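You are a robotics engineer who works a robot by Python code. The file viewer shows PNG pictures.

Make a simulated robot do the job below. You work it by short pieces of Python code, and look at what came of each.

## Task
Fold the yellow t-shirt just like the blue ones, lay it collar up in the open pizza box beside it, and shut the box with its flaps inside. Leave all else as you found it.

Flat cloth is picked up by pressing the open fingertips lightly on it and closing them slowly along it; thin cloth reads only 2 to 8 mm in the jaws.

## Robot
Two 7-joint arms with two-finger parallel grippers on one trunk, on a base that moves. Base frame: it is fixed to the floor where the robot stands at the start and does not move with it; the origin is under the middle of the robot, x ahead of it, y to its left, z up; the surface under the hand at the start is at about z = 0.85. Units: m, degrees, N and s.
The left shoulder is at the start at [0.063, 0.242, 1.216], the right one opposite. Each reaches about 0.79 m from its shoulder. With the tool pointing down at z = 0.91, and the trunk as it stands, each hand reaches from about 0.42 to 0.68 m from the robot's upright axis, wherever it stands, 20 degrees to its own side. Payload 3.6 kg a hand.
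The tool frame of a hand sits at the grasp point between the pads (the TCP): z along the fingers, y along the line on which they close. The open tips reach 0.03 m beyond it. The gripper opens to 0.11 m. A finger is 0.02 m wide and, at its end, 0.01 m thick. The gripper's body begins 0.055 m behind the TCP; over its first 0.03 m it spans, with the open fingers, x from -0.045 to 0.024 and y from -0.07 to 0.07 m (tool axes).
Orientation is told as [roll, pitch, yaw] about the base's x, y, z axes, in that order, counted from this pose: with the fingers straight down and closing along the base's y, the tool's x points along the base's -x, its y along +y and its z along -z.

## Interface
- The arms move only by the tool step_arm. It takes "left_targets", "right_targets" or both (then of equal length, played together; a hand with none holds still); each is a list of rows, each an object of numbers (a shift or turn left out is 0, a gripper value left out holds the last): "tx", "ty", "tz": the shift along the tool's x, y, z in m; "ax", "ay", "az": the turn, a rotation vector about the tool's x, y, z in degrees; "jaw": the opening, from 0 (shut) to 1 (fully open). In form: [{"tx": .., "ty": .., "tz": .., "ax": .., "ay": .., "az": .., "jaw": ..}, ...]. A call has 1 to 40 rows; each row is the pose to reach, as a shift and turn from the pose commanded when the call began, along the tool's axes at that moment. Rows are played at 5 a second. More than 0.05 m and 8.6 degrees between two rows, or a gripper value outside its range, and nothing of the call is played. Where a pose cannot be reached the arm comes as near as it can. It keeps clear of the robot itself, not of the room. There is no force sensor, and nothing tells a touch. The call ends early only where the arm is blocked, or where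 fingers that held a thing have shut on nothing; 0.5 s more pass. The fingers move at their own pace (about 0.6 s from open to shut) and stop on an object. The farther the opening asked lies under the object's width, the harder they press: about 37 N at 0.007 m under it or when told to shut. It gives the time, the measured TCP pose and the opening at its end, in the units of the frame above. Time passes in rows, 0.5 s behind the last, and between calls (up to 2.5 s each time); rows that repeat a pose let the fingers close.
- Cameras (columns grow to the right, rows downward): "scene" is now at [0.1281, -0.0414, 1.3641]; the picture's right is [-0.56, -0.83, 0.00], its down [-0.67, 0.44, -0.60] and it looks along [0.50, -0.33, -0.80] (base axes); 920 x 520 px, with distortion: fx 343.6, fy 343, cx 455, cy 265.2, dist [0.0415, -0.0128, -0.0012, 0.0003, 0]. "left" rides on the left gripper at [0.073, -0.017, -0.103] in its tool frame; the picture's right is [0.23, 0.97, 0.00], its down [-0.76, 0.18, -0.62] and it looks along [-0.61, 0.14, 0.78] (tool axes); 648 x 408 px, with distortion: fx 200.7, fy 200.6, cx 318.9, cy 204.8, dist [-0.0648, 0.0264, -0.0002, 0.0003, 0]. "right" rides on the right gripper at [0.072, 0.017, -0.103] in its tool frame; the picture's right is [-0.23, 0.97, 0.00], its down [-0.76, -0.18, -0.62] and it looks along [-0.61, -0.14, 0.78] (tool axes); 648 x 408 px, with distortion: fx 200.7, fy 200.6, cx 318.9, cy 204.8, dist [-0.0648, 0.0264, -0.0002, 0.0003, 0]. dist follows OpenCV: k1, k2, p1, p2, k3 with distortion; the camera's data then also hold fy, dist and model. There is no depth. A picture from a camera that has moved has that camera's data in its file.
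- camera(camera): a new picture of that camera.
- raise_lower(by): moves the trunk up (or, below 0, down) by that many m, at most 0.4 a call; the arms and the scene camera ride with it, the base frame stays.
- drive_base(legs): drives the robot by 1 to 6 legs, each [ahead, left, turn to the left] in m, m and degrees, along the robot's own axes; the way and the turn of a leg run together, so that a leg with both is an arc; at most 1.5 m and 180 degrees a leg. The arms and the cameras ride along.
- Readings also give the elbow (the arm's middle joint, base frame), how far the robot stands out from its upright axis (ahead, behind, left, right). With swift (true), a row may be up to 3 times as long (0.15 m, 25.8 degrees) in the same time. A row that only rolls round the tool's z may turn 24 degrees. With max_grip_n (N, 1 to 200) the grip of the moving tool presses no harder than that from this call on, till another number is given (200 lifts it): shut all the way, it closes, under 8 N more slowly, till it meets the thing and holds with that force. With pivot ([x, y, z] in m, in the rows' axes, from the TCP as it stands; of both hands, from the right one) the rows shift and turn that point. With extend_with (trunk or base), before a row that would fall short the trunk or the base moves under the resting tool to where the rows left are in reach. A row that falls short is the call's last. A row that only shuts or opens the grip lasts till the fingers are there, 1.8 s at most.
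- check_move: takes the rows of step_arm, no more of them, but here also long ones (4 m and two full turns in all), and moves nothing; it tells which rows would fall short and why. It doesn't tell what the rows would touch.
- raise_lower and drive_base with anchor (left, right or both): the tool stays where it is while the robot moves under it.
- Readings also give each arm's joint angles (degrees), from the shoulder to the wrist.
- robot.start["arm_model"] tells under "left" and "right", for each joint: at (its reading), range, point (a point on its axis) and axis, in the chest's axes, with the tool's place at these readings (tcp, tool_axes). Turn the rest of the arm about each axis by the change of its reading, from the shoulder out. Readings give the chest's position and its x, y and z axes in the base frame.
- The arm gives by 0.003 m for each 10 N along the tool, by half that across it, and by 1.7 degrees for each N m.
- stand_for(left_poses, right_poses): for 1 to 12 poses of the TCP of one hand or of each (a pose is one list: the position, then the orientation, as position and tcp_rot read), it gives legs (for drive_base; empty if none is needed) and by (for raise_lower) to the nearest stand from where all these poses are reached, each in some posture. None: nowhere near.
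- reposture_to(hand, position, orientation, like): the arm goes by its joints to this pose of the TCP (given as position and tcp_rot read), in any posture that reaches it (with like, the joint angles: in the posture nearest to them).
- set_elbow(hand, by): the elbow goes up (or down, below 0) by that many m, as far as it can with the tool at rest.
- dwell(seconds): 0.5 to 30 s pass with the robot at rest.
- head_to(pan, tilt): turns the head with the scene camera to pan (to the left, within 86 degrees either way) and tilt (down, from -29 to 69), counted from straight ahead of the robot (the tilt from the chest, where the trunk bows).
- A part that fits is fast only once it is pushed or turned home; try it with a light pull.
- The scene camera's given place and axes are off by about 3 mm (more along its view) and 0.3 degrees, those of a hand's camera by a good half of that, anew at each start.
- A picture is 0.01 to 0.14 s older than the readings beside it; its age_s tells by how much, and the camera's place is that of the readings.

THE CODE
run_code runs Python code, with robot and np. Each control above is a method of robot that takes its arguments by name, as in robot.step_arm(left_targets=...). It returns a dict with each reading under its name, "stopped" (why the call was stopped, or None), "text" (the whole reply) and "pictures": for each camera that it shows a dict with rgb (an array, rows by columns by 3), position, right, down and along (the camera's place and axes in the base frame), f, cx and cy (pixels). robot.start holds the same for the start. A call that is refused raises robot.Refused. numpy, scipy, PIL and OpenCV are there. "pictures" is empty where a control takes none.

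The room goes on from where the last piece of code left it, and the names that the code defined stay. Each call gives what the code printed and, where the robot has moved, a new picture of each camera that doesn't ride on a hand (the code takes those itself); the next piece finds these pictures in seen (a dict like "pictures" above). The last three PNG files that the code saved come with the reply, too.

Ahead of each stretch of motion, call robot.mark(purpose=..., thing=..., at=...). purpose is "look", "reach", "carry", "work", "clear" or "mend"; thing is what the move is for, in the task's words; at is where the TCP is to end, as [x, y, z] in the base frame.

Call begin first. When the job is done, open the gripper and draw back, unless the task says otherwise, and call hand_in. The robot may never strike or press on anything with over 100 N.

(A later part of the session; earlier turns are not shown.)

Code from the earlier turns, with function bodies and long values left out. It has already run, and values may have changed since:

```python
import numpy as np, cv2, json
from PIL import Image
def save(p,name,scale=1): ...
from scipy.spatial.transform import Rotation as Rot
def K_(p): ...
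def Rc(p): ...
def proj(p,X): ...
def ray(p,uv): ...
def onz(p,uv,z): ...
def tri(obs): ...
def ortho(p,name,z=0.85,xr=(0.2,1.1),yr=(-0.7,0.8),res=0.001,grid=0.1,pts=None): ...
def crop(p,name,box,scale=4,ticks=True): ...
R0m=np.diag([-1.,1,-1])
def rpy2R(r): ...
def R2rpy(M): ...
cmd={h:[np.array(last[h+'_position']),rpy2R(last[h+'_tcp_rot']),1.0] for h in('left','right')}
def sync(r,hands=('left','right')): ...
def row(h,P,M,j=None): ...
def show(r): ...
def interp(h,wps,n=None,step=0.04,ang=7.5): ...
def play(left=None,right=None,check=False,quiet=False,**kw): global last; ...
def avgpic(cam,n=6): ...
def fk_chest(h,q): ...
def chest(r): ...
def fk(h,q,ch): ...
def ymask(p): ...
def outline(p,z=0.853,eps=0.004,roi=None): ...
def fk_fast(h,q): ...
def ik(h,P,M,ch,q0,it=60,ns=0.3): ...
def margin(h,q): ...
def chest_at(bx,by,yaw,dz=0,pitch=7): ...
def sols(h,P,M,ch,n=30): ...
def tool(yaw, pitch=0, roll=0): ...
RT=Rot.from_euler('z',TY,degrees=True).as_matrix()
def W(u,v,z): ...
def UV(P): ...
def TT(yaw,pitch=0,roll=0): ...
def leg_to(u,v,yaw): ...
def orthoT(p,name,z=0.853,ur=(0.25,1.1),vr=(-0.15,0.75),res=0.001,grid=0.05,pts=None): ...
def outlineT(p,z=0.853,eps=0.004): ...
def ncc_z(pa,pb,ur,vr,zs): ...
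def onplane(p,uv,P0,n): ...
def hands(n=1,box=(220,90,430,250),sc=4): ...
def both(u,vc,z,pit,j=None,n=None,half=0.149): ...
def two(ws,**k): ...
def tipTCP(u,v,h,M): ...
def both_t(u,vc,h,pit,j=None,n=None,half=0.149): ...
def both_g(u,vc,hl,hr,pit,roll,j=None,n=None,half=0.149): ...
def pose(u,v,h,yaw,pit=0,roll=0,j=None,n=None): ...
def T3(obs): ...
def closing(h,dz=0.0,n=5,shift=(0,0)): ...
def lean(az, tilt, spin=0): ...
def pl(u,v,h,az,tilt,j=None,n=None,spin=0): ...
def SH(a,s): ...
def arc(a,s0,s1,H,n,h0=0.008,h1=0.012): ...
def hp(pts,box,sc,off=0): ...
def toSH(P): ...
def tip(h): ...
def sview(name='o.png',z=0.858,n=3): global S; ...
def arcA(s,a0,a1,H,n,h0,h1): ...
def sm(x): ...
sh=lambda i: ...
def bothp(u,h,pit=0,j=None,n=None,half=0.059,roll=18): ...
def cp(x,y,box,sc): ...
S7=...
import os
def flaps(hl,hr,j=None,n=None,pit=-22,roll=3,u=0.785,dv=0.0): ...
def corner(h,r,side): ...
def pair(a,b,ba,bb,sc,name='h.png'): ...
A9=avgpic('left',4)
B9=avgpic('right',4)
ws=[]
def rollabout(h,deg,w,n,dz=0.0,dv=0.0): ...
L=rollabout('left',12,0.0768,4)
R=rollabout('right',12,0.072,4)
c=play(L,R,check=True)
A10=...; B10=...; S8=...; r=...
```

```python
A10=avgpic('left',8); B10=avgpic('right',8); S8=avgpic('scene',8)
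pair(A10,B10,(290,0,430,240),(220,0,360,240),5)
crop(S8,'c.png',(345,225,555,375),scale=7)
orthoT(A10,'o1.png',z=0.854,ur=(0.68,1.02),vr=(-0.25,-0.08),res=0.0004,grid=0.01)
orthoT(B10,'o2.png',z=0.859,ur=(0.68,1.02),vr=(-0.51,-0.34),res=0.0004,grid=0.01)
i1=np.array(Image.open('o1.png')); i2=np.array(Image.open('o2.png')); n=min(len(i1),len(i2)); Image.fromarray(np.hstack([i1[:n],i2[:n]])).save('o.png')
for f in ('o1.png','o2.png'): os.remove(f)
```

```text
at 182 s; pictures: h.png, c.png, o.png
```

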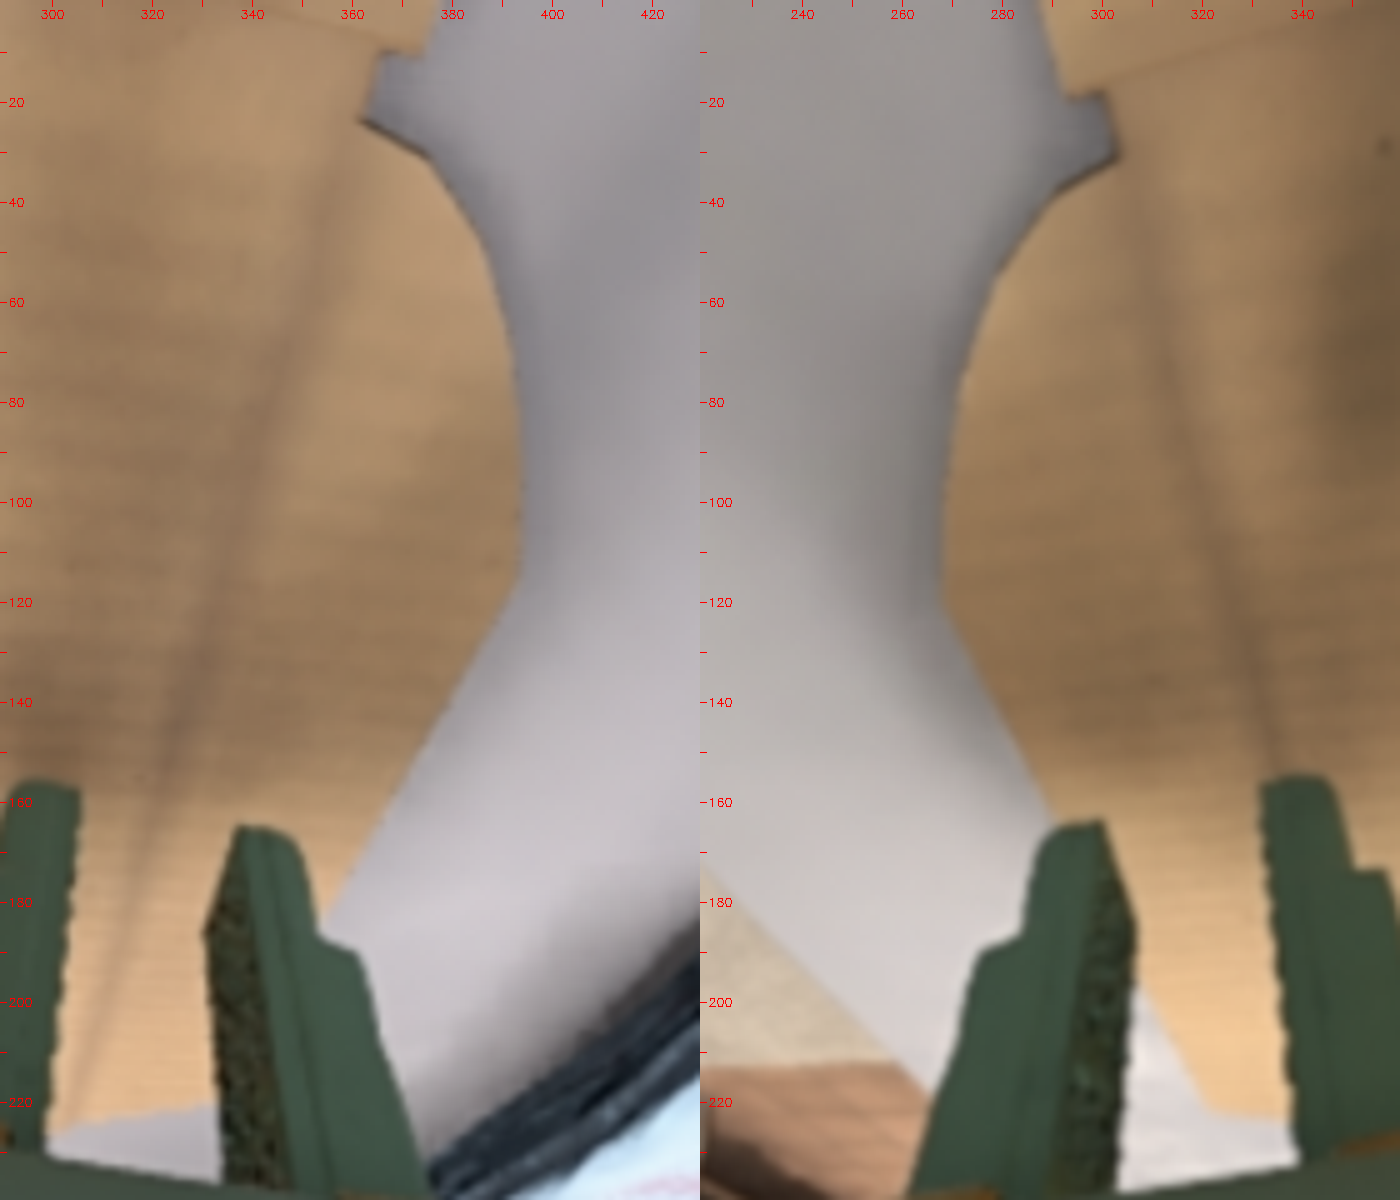

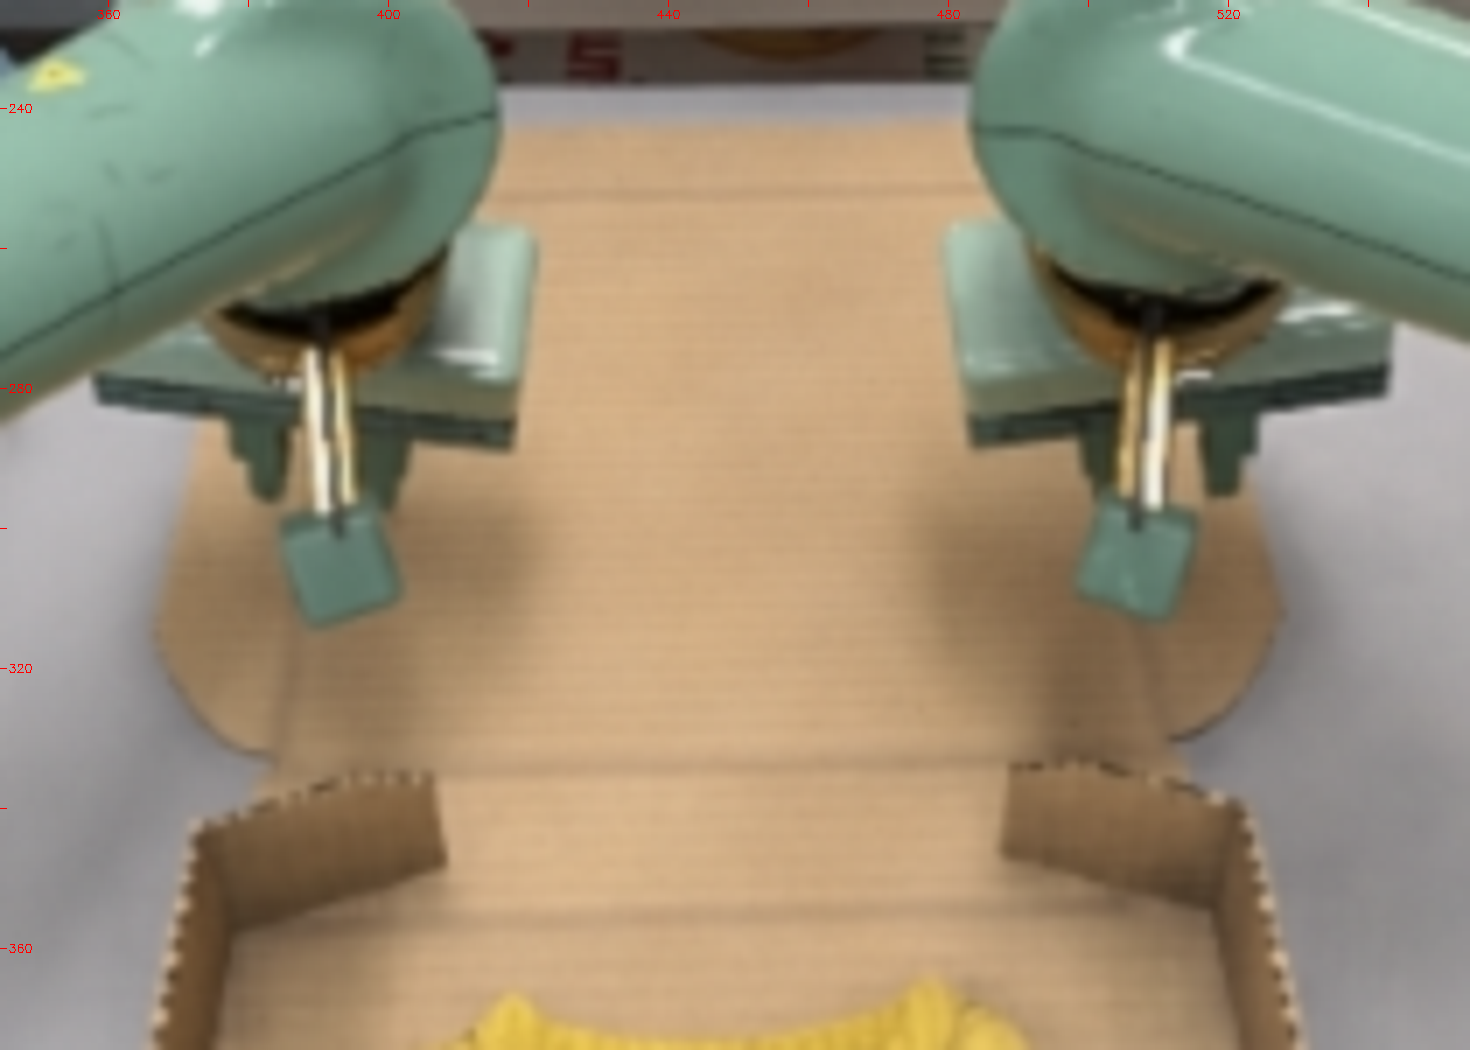

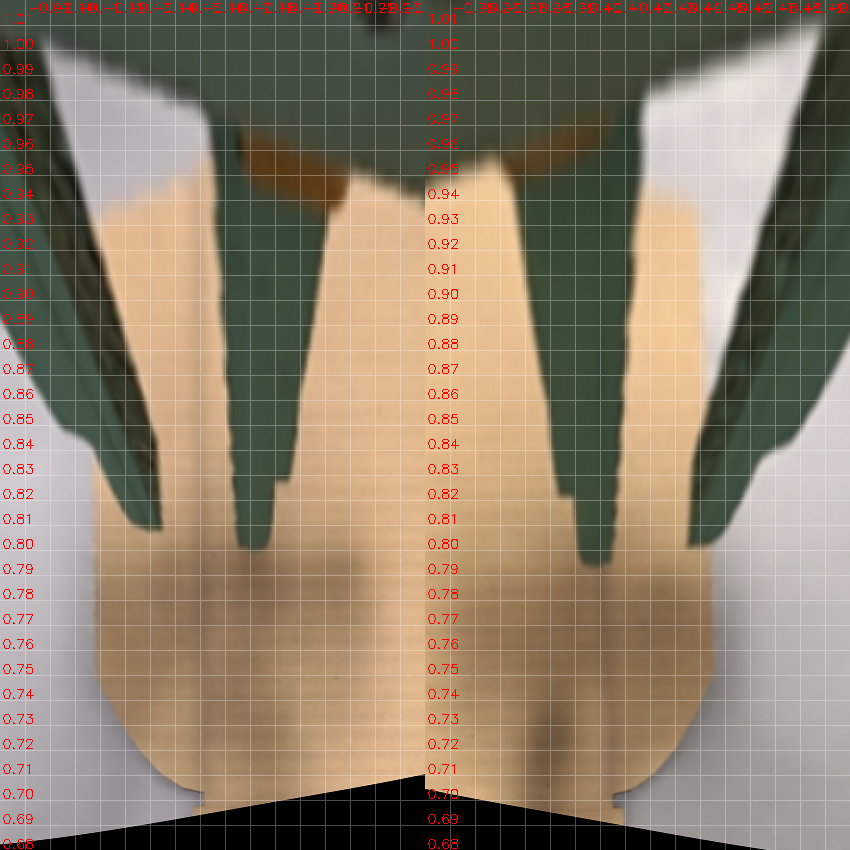

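```python
print(UV(S7['position']),UV(S7['along']))
bx=(310,180)
for nm,y0,y1 in (('A',881,840),('B',778,733),('C',366,295),('E',318,238)):
    X0=UV(onz(S7,[cp(700,y0,bx,5)],0.853)[0])
    # search lift about the front edge
    best=None
    for a in np.arange(0,12,0.02):
        d=X0[0]-0.372; X=W(0.372+d*np.cos(np.radians(a)),X0[1],0.853+d*np.sin(np.radians(a)))
        e=abs(proj(S7,X)[0][1]-cp(700,y1,bx,5)[1])
        if best is None or e<best[0]: best=(e,a,d*np.sin(np.radians(a)))
    print(nm,X0.round(4),np.round(best,4))
```

```text
[ 0.25992802 -0.30113458  1.4024    ] [ 0.76567622 -0.00784993 -0.6431    ]
A [ 0.6478 -0.2947  0.853 ] [0.0111 5.64   0.0271]
B [ 0.6965 -0.2946  0.853 ] [3.30e-03 5.16e+00 2.92e-02]
C [ 0.9648 -0.294   0.853 ] [0.0258 4.5    0.0465]
E [ 1.0068 -0.294   0.853 ] [0.0145 4.78   0.0529]
at 182 s; pictures: none, as the robot has not moved
```

```python
def cpose(h,u,v,z,w,pit=-22,roll=3.3,n=None,yaw=0):
    # pose that puts the outer pad's lower corner at (u,v,z); roll>0: fingers point toward the box middle
    s=1 if h=='left' else -1
    M=TT(yaw,pit,-s*roll); P=W(u,v,z)-M@np.array([0.01,s*w/2,0.03]); a=(P,M,w/0.11)
    return a+(n,) if n else a
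R=interp('right',[cpose('right',0.775,-0.464,0.874,0.085,n=3),cpose('right',0.775,-0.461,0.858,0.085,n=1),cpose('right',0.775,-0.459,0.8535,0.085,n=2),cpose('right',0.775,-0.459,0.8535,0.085,n=1),cpose('right',0.775,-0.4485,0.8537,0.085,n=2)])
L=interp('left',[pose(0.785,-0.24,0.022,0,-22,-17,0.0,4),pose(0.785,-0.25,0.008,0,-22,-18,0.0,1),pose(0.785,-0.25,0.001,0,-22,-18,0.0,2)])
c=play(L,R,check=True)
if 'every' in c['text']:
    robot.mark(purpose='mend',thing='right side flap of the pizza box lid',at=[float(x) for x in R[-1][0]])
    r=play(L,R,max_grip_n=200)
    print(corner('right',r,-1),corner('right',r,1))
    A11=avgpic('left',4); B11=avgpic('right',4)
    pair(A11,B11,(100,10,460,270),(180,10,440,270),3)
```

```text
every row is in reach
t 184.2 stopped None
  left [0.7534, -0.3001, 0.8847] [-17.8, -21.9, -4.4] w 0.0 q [66.2, 7.1, -60.2, 45.5, 75.0, -68.0, 46.2] elb [0.449, -0.0829, 1.092]
  right [0.7373, -0.4741, 0.8881] [2.3, -22.1, -4.5] w 0.0864 q [75.1, 10.6, -82.5, 49.0, 78.6, -71.5, 62.2] elb [0.4171, -0.609, 1.1271]
  base [0.0876, -0.3067, -4.9] chest [0.1282, -0.3118, 1.2371] [0.9906, -0.0874, -0.1048] trunk [-0.35, 0.413] out [0.68, 0.31, 0.33, 0.34]
  err left [0.4 0.6 4.2] mm 0.3 deg
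  err right [-0.5 -7.   0.6] mm 1.0 deg
[ 0.7749 -0.4568  0.855 ] [ 0.7736 -0.3704  0.8582]
at 184 s; pictures: scene, h.png
```

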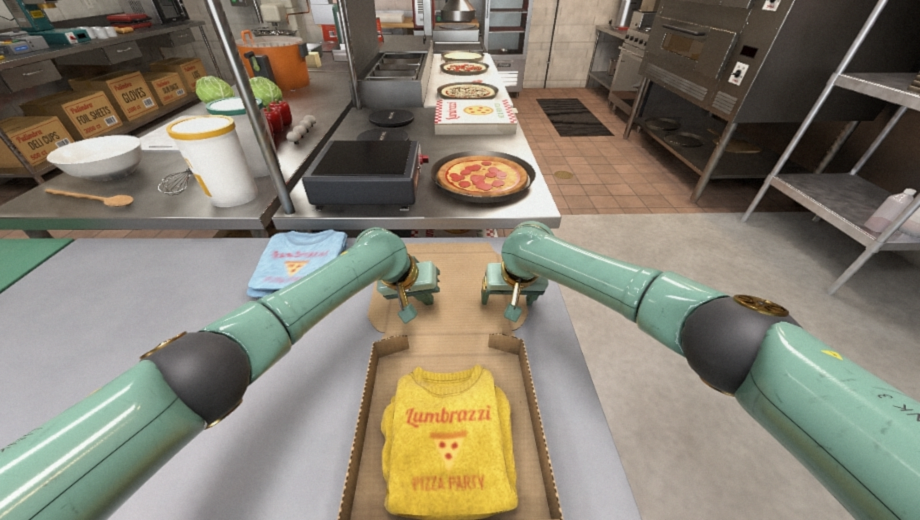

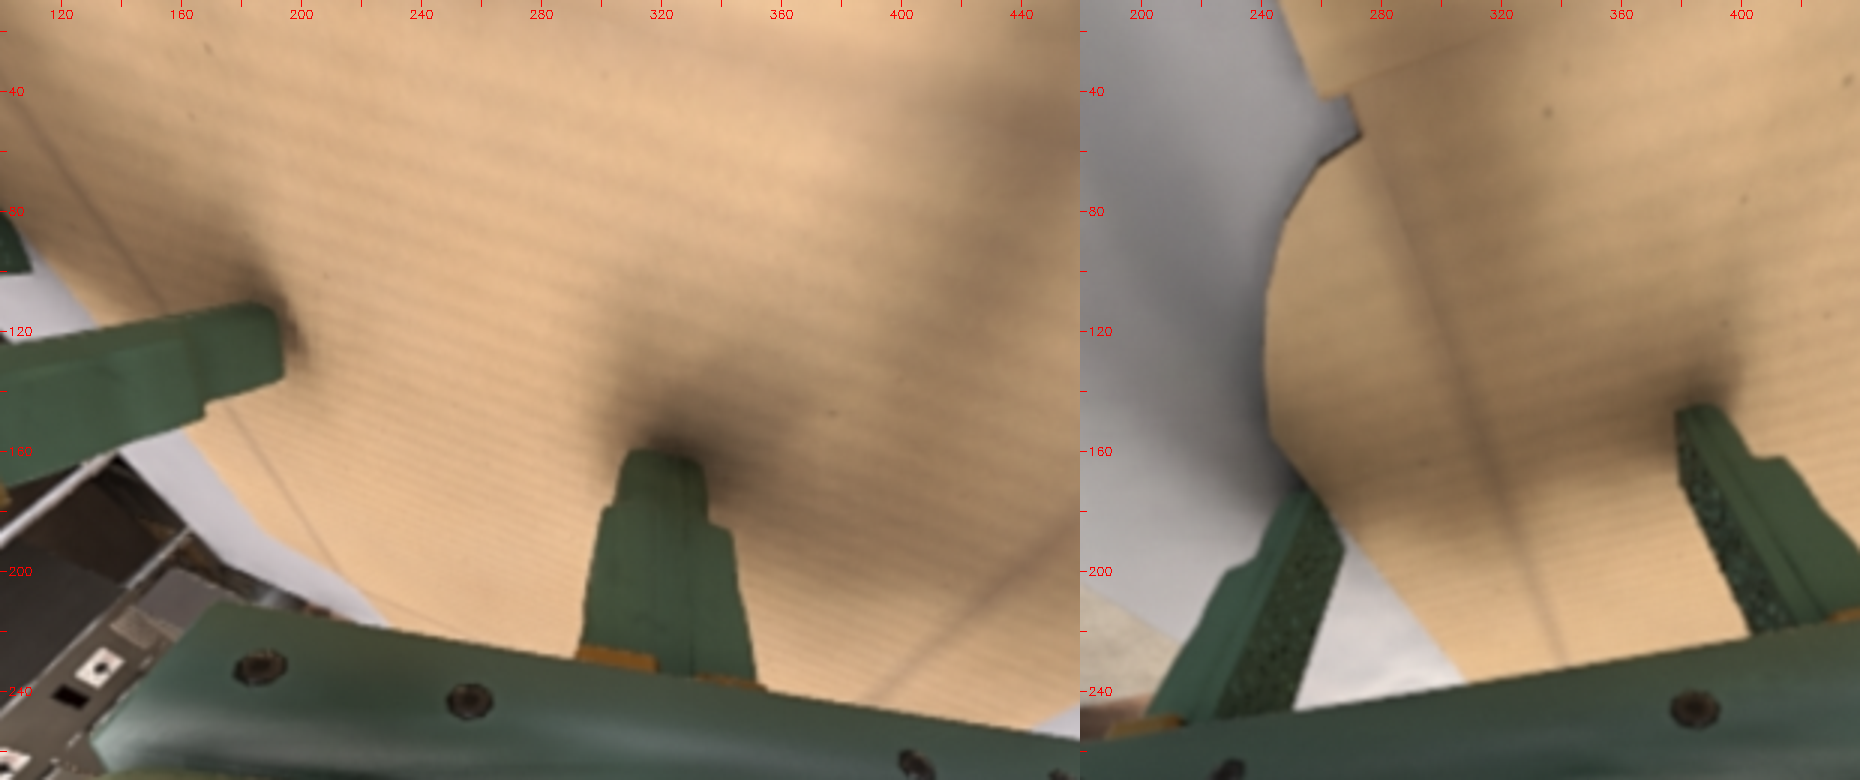

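```python
A11=avgpic('left',8); B11=avgpic('right',8)
pair(A11,B11,(40,20,140,130),(210,120,310,230),8)
```

```text
at 184 s; pictures: h.png
```

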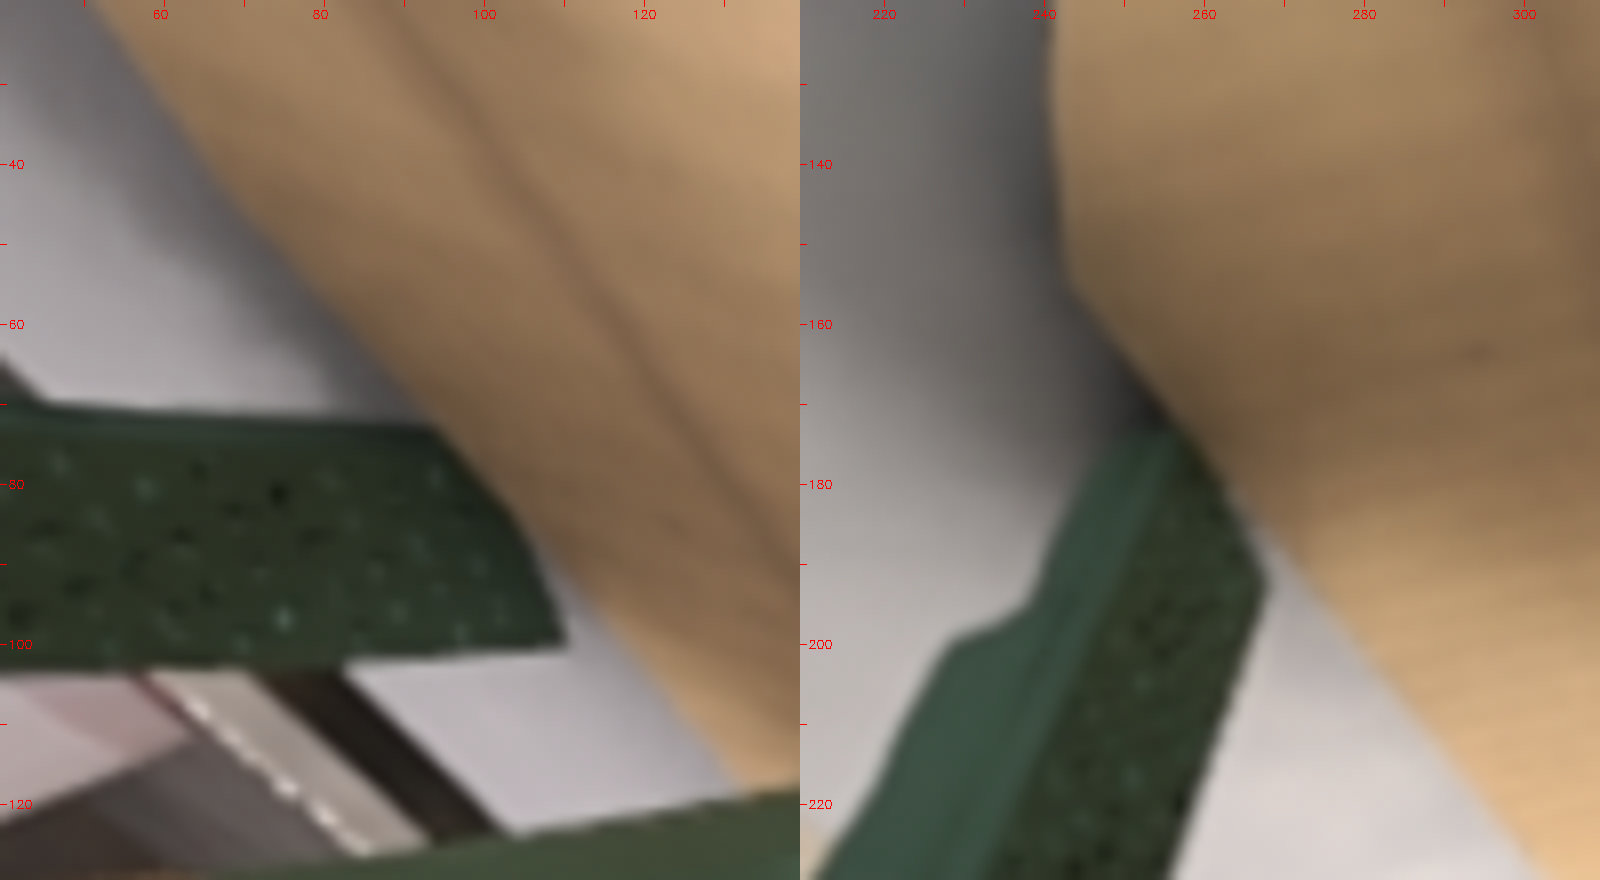

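```python
wps=[]
for th,rr in ((9,0.036),(19,0.0365),(30,0.037),(41,0.0375),(52,0.038),(62,0.0385),(70,0.039)):
    t=np.radians(th); wps.append(cpose('right',0.775,-0.413-rr*np.cos(t),0.8555+rr*np.sin(t),0.085,n=1))
R=interp('right',wps)
robot.mark(purpose='work',thing='right side flap of the pizza box lid',at=[float(x) for x in R[-1][0]])
r=play(None,R)
print(corner('right',r,-1),corner('right',r,1))
A12=avgpic('left',4); B12=avgpic('right',4)
pair(A12,B12,(0,0,300,260),(180,10,440,270),3)
```

```text
t 186.8 stopped None
  left [0.754, -0.2999, 0.8847] [-18.0, -22.0, -4.3] w 0.0 q [66.2, 7.1, -60.1, 45.4, 75.0, -67.9, 46.1] elb [0.449, -0.0829, 1.092]
  right [0.7398, -0.4456, 0.9249] [3.5, -22.0, -4.7] w 0.0849 q [78.0, 9.2, -81.0, 51.6, 81.0, -76.7, 66.1] elb [0.4238, -0.601, 1.142]
  base [0.0877, -0.3066, -4.9] chest [0.129, -0.311, 1.237] [0.9906, -0.0866, -0.1055] trunk [-0.35, 0.413] out [0.68, 0.31, 0.33, 0.34]
  err right [ 0.3 -0.6 -1. ] mm 0.2 deg
[ 0.7753 -0.4267  0.891 ] [ 0.7736 -0.342   0.8958]
at 187 s; pictures: scene, h.png
```

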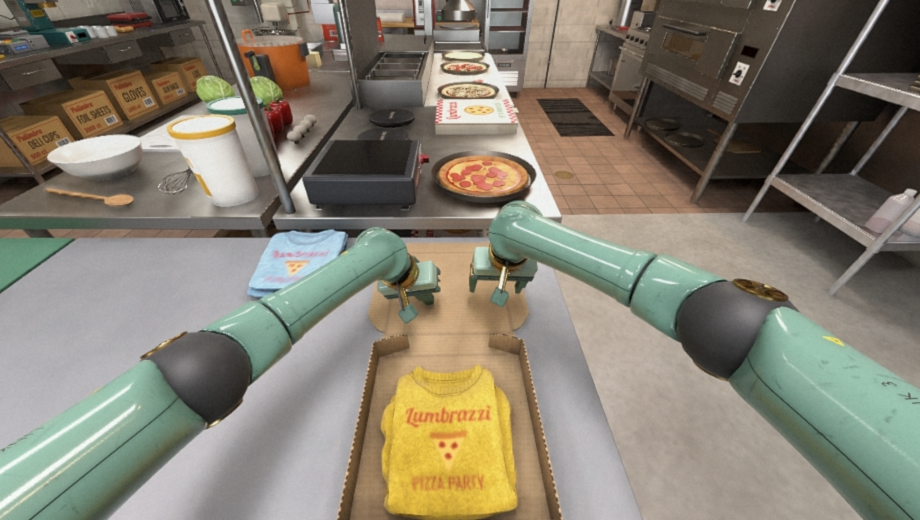

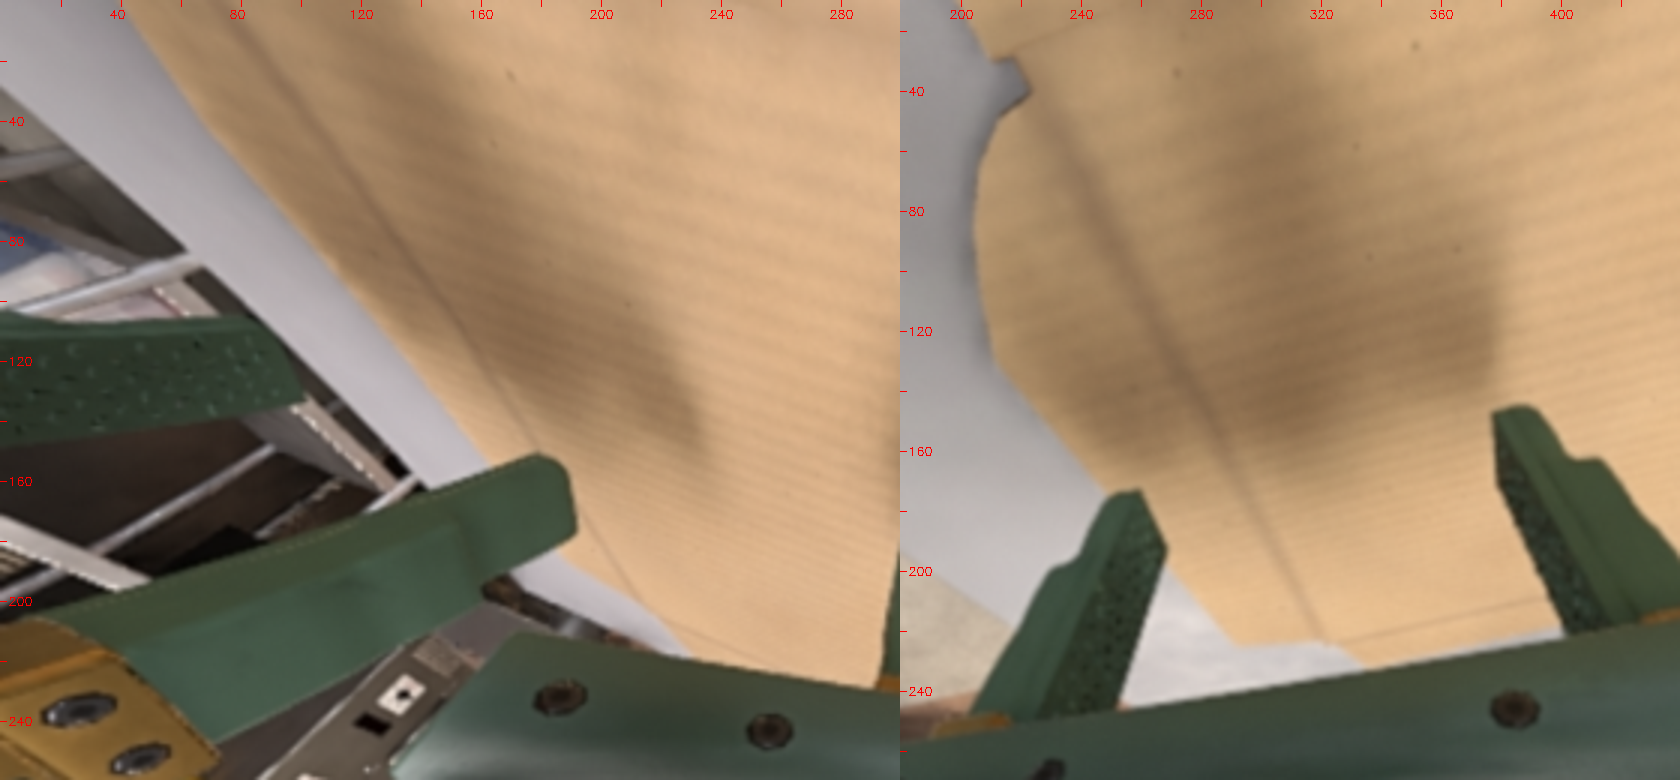

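```python
A12=avgpic('left',8)
pair(A11,A12,(30,0,230,220),(30,0,230,220),4)
def edgepos(p,y):
    im=p['rgb'].astype(float); s=(im[y,:,0]-im[y,:,2])/(im[y].sum(1)+1)
    xs=np.arange(30,230); k=xs[np.argmax(s[xs]>0.07)]
    return round(k-1+(0.07-s[k-1])/(s[k]-s[k-1]),2)
def creasepos(p,y,x0):
    im=p['rgb'].astype(float).sum(2)[y-1:y+2].mean(0); d=im[x0-8:x0+9]-np.linspace(im[x0-8],im[x0+8],17)
    w=np.clip(-d-(-d).max()*0.4,0,None); return round((w*np.arange(x0-8,x0+9)).sum()/w.sum(),2)
for y,x0 in ((10,81),(25,93),(40,105),(55,117)):
    print(y,edgepos(A11,y),edgepos(A12,y),creasepos(A11,y,x0),creasepos(A12,y,x0))
```

```text
10 43.59 45.44 79.55 80.13
25 54.22 56.11 91.19 91.39
40 64.75 66.53 102.01 102.73
55 77.39 79.75 113.08 113.98
at 187 s; pictures: h.png
```

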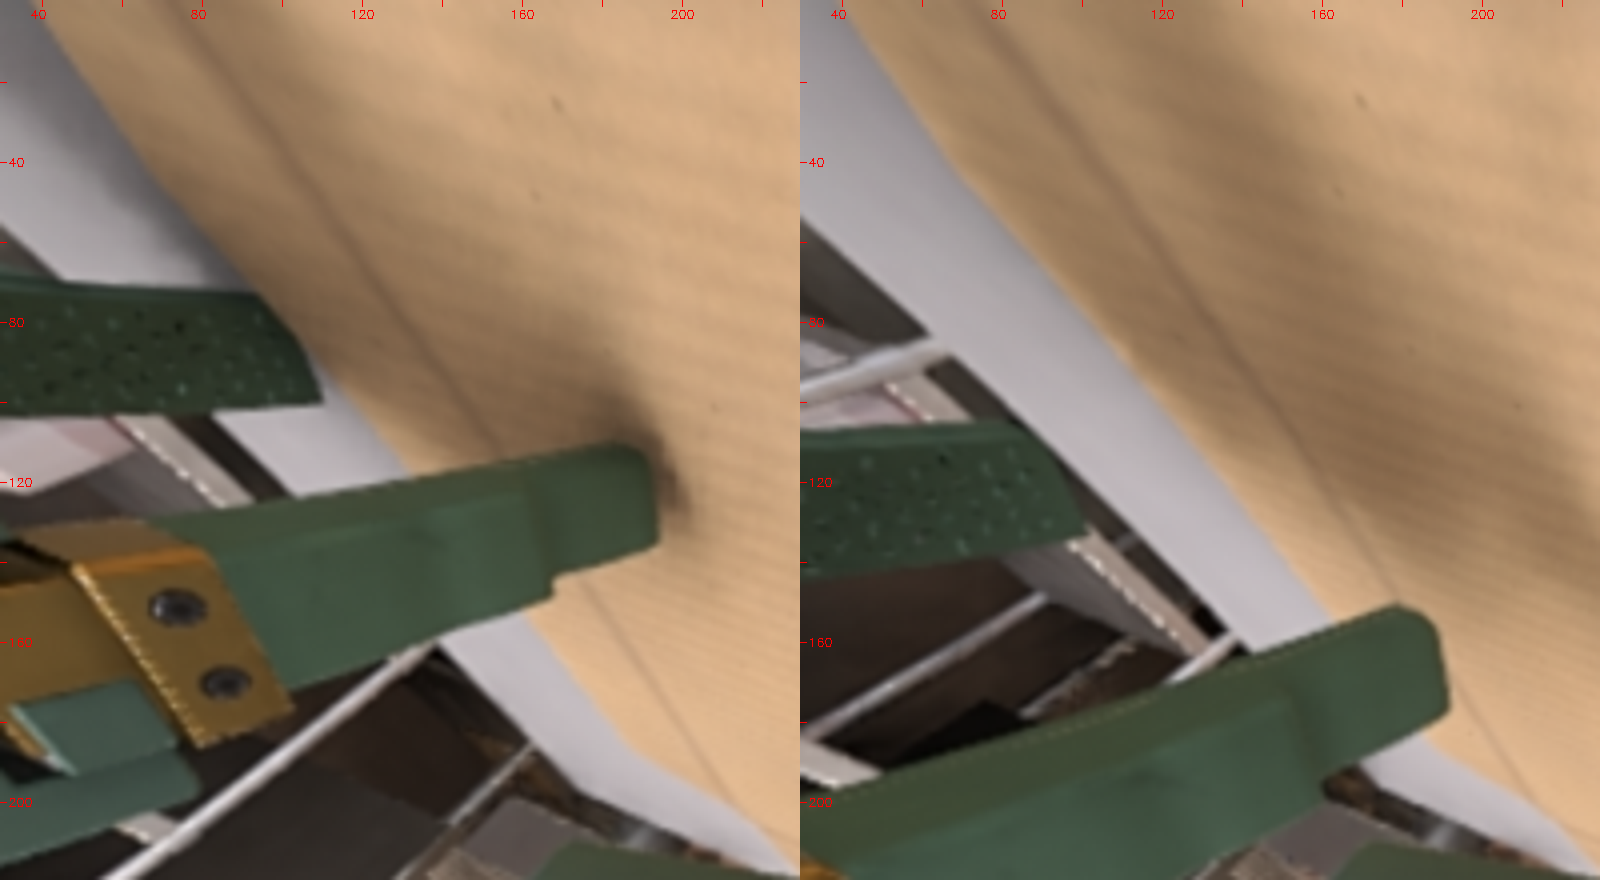

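```python
def Rx(a): return Rot.from_euler('x',a,degrees=True).as_matrix()
def Ry(a): return Rot.from_euler('y',a,degrees=True).as_matrix()
def Rz(a): return Rot.from_euler('z',a,degrees=True).as_matrix()
BY=1.1
def forkR(th,rho=0.014,off=0.0,w=0.05,pit=-22,u=0.776,vc=-0.413,zc=0.8565,n=None,sh=(0,0,0)):
    # right flap at angle th; pad corner rho from the crease; off: hand middle moved toward the inner side of the flap
    B=RT@Rz(BY); M=B@Rx(90-th)@Ry(pit)@R0m
    t=np.radians(th); d=B@np.array([0,-np.cos(t),np.sin(t)]); nn=B@np.array([0,np.sin(t),np.cos(t)])
    Q=W(u,vc,zc)+d*rho+nn*off+RT@np.array(sh); a=(Q-M@np.array([0.01,0,0.03]),M,w/0.11)
    return a+(n,) if n else a
P,M,_=forkR(45,off=0.028,w=0.06,sh=(0,-0.05,0.0))
print('lower pad corner',UV(P+M@[0.01,-0.03,0.03]).round(4),'outer',UV(P+M@[0.01,-0.04,0.03]).round(4),'upper',UV(P+M@[0.01,0.03,0.03]).round(4),'body',UV(P+M@[0.024,-0.07,-0.055]).round(3),UV(P+M@[0.024,-0.07,-0.085]).round(3))
R=interp('right',[forkR(65,off=0.028,w=0.07,sh=(0,-0.055,0.022),n=4),forkR(45,off=0.028,w=0.06,sh=(0,-0.05,0.002),n=4)])
L=interp('left',[pose(0.77,-0.25,0.035,0,-22,-18,0.1,2),pose(0.68,-0.29,0.085,0,-20,-12,0.25,3),pose(0.575,-0.405,0.085,1,-16,-3,0.28,4),pose(0.56,-0.425,0.062,1,-15,0,0.28,2)])
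c=play(L,R,check=True)
if 'every' in c['text']:
    robot.mark(purpose='mend',thing='pizza box wall and right side flap',at=[float(x) for x in L[-1][0]])
    r=play(L,R)
    A13=avgpic('left',4); B13=avgpic('right',4)
    pair(A13,B13,(180,10,460,270),(180,10,460,270),3)
```

```text
lower pad corner [ 0.7762 -0.4743  0.865 ] outer [ 0.7764 -0.4814  0.8579] upper [ 0.7754 -0.4319  0.9074] body [ 0.733 -0.555  0.889] [ 0.722 -0.575  0.908]
every row is in reach
t 190.1 stopped None
  left [0.5183, -0.4663, 0.9425] [-0.2, -14.7, -3.6] w 0.0309 q [71.1, -9.3, -82.0, 77.9, 87.0, -115.6, 122.6] elb [0.4391, -0.1749, 1.1109]
  right [0.7345, -0.5349, 0.9098] [47.5, -15.1, -19.5] w 0.06 q [62.9, 24.7, -55.6, 47.2, 116.0, -62.0, 22.3] elb [0.373, -0.6841, 1.088]
  base [0.0877, -0.3066, -4.9] chest [0.1303, -0.3113, 1.2368] [0.9905, -0.0866, -0.1067] trunk [-0.35, 0.413] out [0.68, 0.31, 0.3, 0.43]
  err left [ 1.1  0.7 -1.5] mm 0.3 deg
  err right [-0.1 -0.2 -0.7] mm 0.4 deg
at 190 s; pictures: scene, h.png
```

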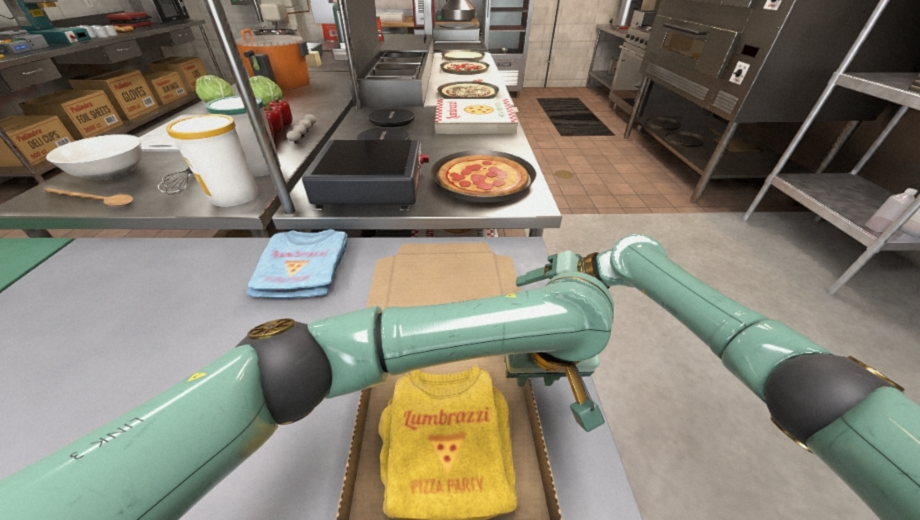

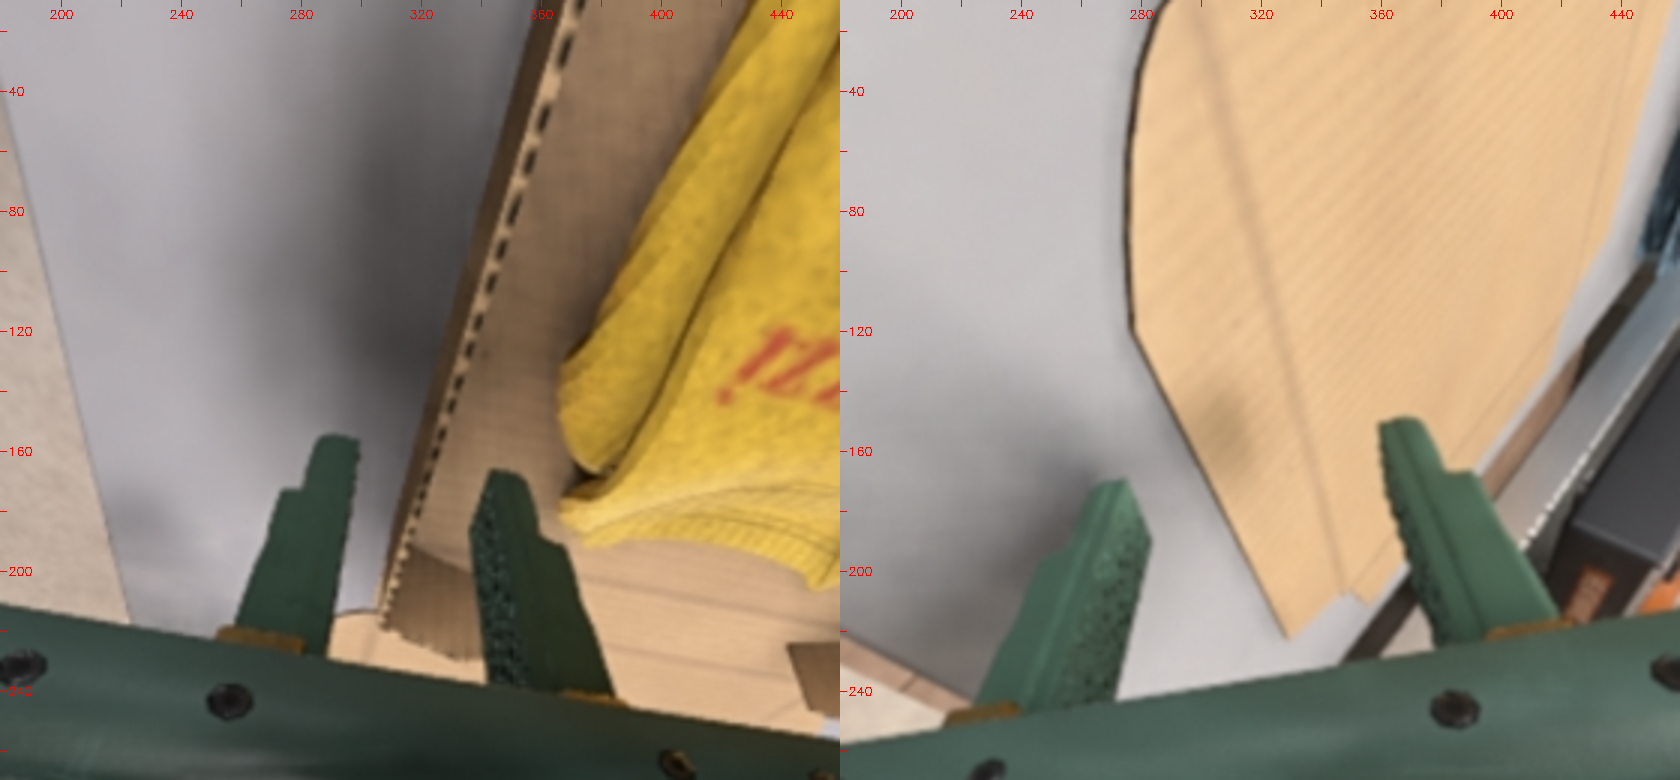

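```python
def pc(x,y,box,sc,xo=0): return (box[0]+(x-xo)/sc-0.5,box[1]+y/sc-0.5)
print('wall top',UV(onz(A13,[pc(578,5,(180,10),3),pc(460,383,(180,10),3),pc(388,625,(180,10),3)],0.901)).round(4) if False else [UV(x).round(4) for x in onz(A13,[pc(578,5,(180,10),3),pc(460,383,(180,10),3),pc(388,625,(180,10),3)],0.901)])
print('flap edge',[UV(x).round(4) for x in onz(B13,[pc(1135,332,(180,10),3,840),pc(1290,638,(180,10),3,840),pc(1285,385,(180,10),3,840)],0.858)])
wv=float(np.mean([UV(x)[1] for x in onz(A13,[pc(460,383,(180,10),3)],0.901)])); print(wv)
L=interp('left',[pose(0.56,wv,0.031,1,-15,0,0.2,2),pose(0.56,wv,0.029,1,-15,0,0.0,1)])
robot.mark(purpose='mend',thing='pizza box wall',at=[float(x) for x in L[-1][0]])
r=play(L,None,max_grip_n=10)
def rotabout(h,Q,ax,deg,n):
    P,M,j=cmd[h]; out=[]; ax=np.array(ax,float)/np.linalg.norm(ax)
    for i in range(1,n+1):
        Rr=Rot.from_rotvec(ax*np.radians(deg*i/n)).as_matrix(); out.append((Q+Rr@(P-Q),Rr@M,j))
    return out
AXQ=W(0.372,-0.163,0.851); AXD=W(0.93,-0.113,0.851)-AXQ
if 0.0005<r['left_grip_width']<0.006 or True:
    L=rotabout('left',AXQ,AXD,-5.5,4); print(UV(L[-1][0]).round(4),UV(cmd['left'][0]).round(4))
    robot.mark(purpose='mend',thing='pizza box',at=[float(x) for x in L[-1][0]])
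    r=play(L,None)
A14=avgpic('left',4); B14=avgpic('right',4)
pair(A14,B14,(180,10,460,270),(180,10,460,270),3)
```

```text
wall top [array([ 0.4694, -0.4225,  0.901 ]), array([ 0.537 , -0.4208,  0.901 ]), array([ 0.643 , -0.4168,  0.901 ])]
flap edge [array([ 0.7515, -0.4524,  0.858 ]), array([ 0.9411, -0.4423,  0.858 ]), array([ 0.8032, -0.4096,  0.858 ])]
-0.4207584182905592
t 191.2 stopped None
  left [0.5185, -0.4623, 0.909] [0.0, -14.8, -3.2] w 0.0189 q [67.8, -8.9, -83.9, 75.9, 81.7, -111.1, 120.0] elb [0.4319, -0.172, 1.0941]
  right [0.7343, -0.5349, 0.9096] [47.5, -15.1, -19.5] w 0.06 q [62.8, 24.7, -55.6, 47.3, 115.9, -61.9, 22.3] elb [0.3719, -0.684, 1.0881]
  base [0.0877, -0.3066, -4.9] chest [0.1303, -0.3113, 1.2368] [0.9905, -0.0866, -0.1067] trunk [-0.35, 0.413] out [0.68, 0.31, 0.3, 0.43]
  err left [ 1.   0.5 -2. ] mm 0.5 deg
[ 0.5516 -0.4138  0.9368] [ 0.5522 -0.4208  0.911 ]
t 192.5 stopped None
  left [0.5184, -0.4551, 0.9357] [-5.6, -15.2, -2.1] w 0.0021 q [68.7, -4.1, -81.2, 84.5, 82.4, -110.4, 121.6] elb [0.4419, -0.1468, 1.0967]
  right [0.7343, -0.5348, 0.9096] [47.5, -15.1, -19.5] w 0.06 q [62.8, 24.7, -55.6, 47.3, 115.9, -61.9, 22.3] elb [0.3719, -0.684, 1.0881]
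  base [0.0877, -0.3066, -4.9] chest [0.1304, -0.3113, 1.2368] [0.9905, -0.0866, -0.1067] trunk [-0.35, 0.413] out [0.68, 0.31, 0.3, 0.43]
  err left [ 1.   0.7 -1.1] mm 0.4 deg
at 192 s; pictures: scene, h.png
```

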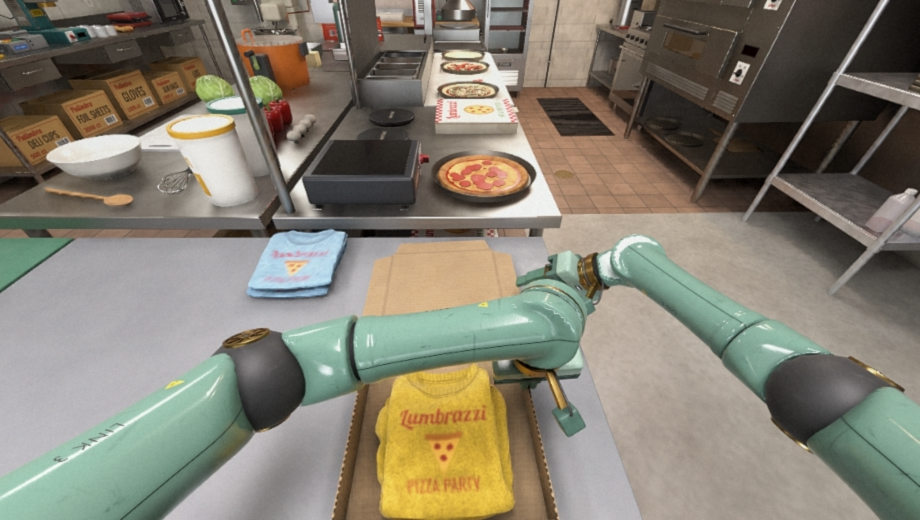

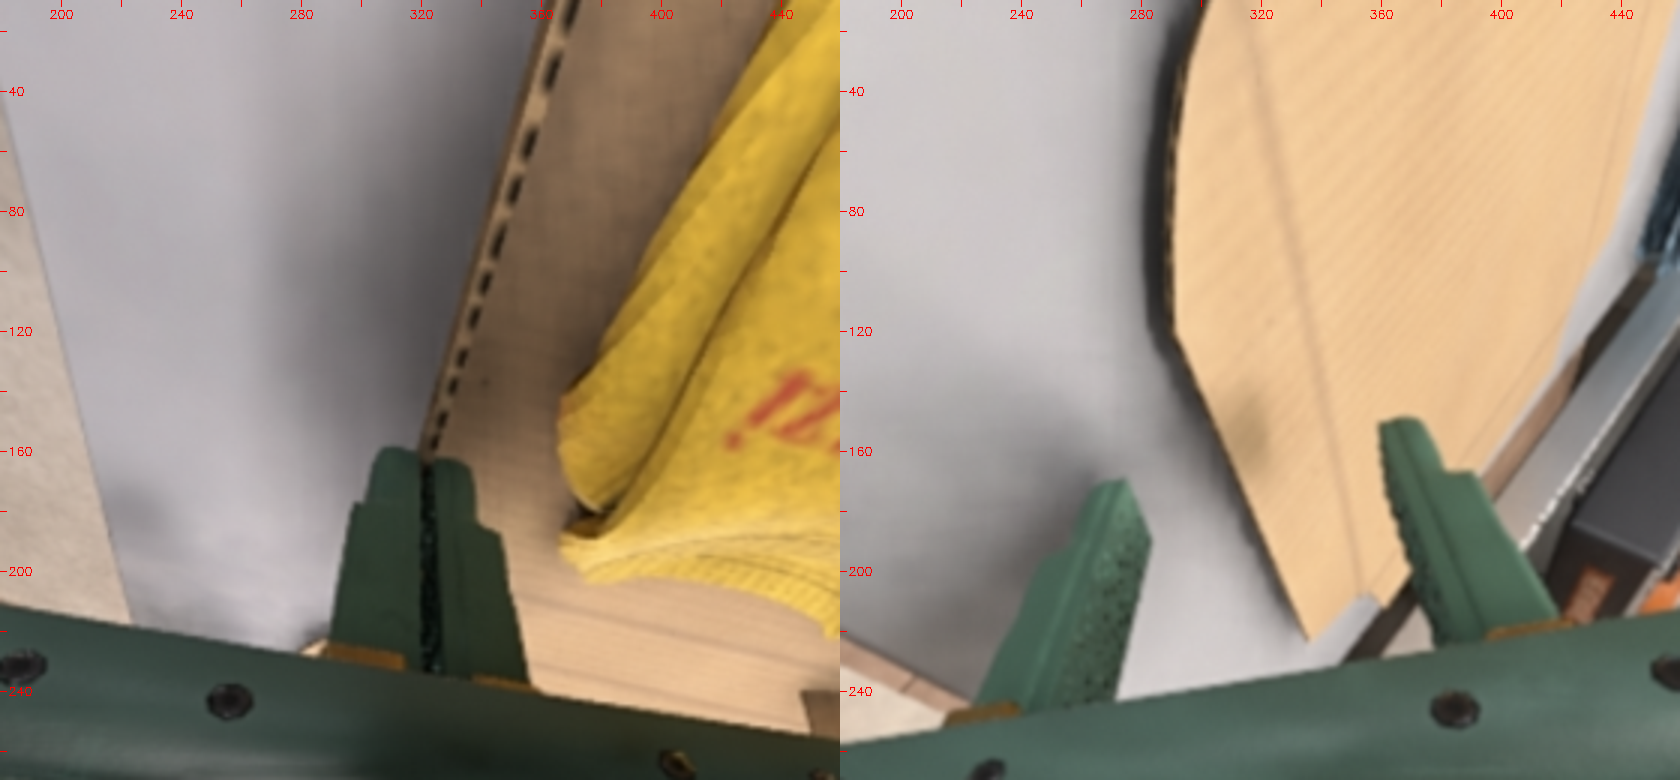

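```python
t=UV(tip('left')); print(t); wv=float(t[1])-0.0003
L=interp('left',[pose(0.56,wv,0.047,1.5,-15,0,0.16,1),pose(0.56,wv,0.047,1.5,-15,0,0.16,1),pose(0.56,wv,0.029,1.5,-15,0,0.16,2),pose(0.56,wv,0.029,1.5,-15,0,0.0,1)])
robot.mark(purpose='mend',thing='pizza box wall',at=[float(x) for x in L[-1][0]])
r=play(L,None,max_grip_n=12)
A14=avgpic('left',4); B14=avgpic('right',4)
pair(A14,B14,(180,10,460,270),(180,10,460,270),3)
if 0.0005<r['left_grip_width']<0.004:
    AXQ=W(0.372,-0.163,0.851); AXD=W(0.93,-0.103,0.851)-AXQ
    L=rotabout('left',AXQ,AXD,-5.7,4)
    robot.mark(purpose='mend',thing='pizza box',at=[float(x) for x in L[-1][0]])
    r=play(L,None)
    A15=avgpic('left',4); B15=avgpic('right',4)
    pair(A15,B15,(180,10,460,270),(180,10,460,270),3,'h2.png')
```

```text
[ 0.55962244 -0.4165449   0.90807191]
t 194.7 stopped None
  left [0.5192, -0.4584, 0.9096] [-0.1, -14.6, -3.0] w 0.0024 q [67.9, -8.2, -83.8, 76.6, 82.1, -111.4, 120.2] elb [0.4329, -0.169, 1.094]
  right [0.7342, -0.5347, 0.9097] [47.5, -15.1, -19.5] w 0.06 q [62.8, 24.7, -55.6, 47.3, 115.9, -61.9, 22.3] elb [0.3719, -0.684, 1.0881]
  base [0.0877, -0.3066, -4.9] chest [0.1301, -0.3112, 1.2369] [0.9905, -0.0866, -0.1065] trunk [-0.35, 0.413] out [0.68, 0.31, 0.3, 0.43]
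  err left [ 1.4  0.5 -1.4] mm 0.5 deg
t 196.3 stopped None
  left [0.5188, -0.4513, 0.936] [-6.1, -15.1, -1.3] w 0.0024 q [68.6, -3.2, -81.1, 85.6, 82.4, -110.3, 122.3] elb [0.4431, -0.1421, 1.096]
  right [0.7343, -0.5348, 0.9096] [47.5, -15.1, -19.5] w 0.06 q [62.8, 24.7, -55.6, 47.3, 115.9, -61.9, 22.3] elb [0.3719, -0.684, 1.0881]
  base [0.0877, -0.3066, -4.9] chest [0.1303, -0.3113, 1.2368] [0.9905, -0.0866, -0.1067] trunk [-0.35, 0.413] out [0.68, 0.31, 0.3, 0.43]
  err left [ 1.2  0.3 -1.7] mm 0.4 deg
at 196 s; pictures: scene, h.png, h2.png
```

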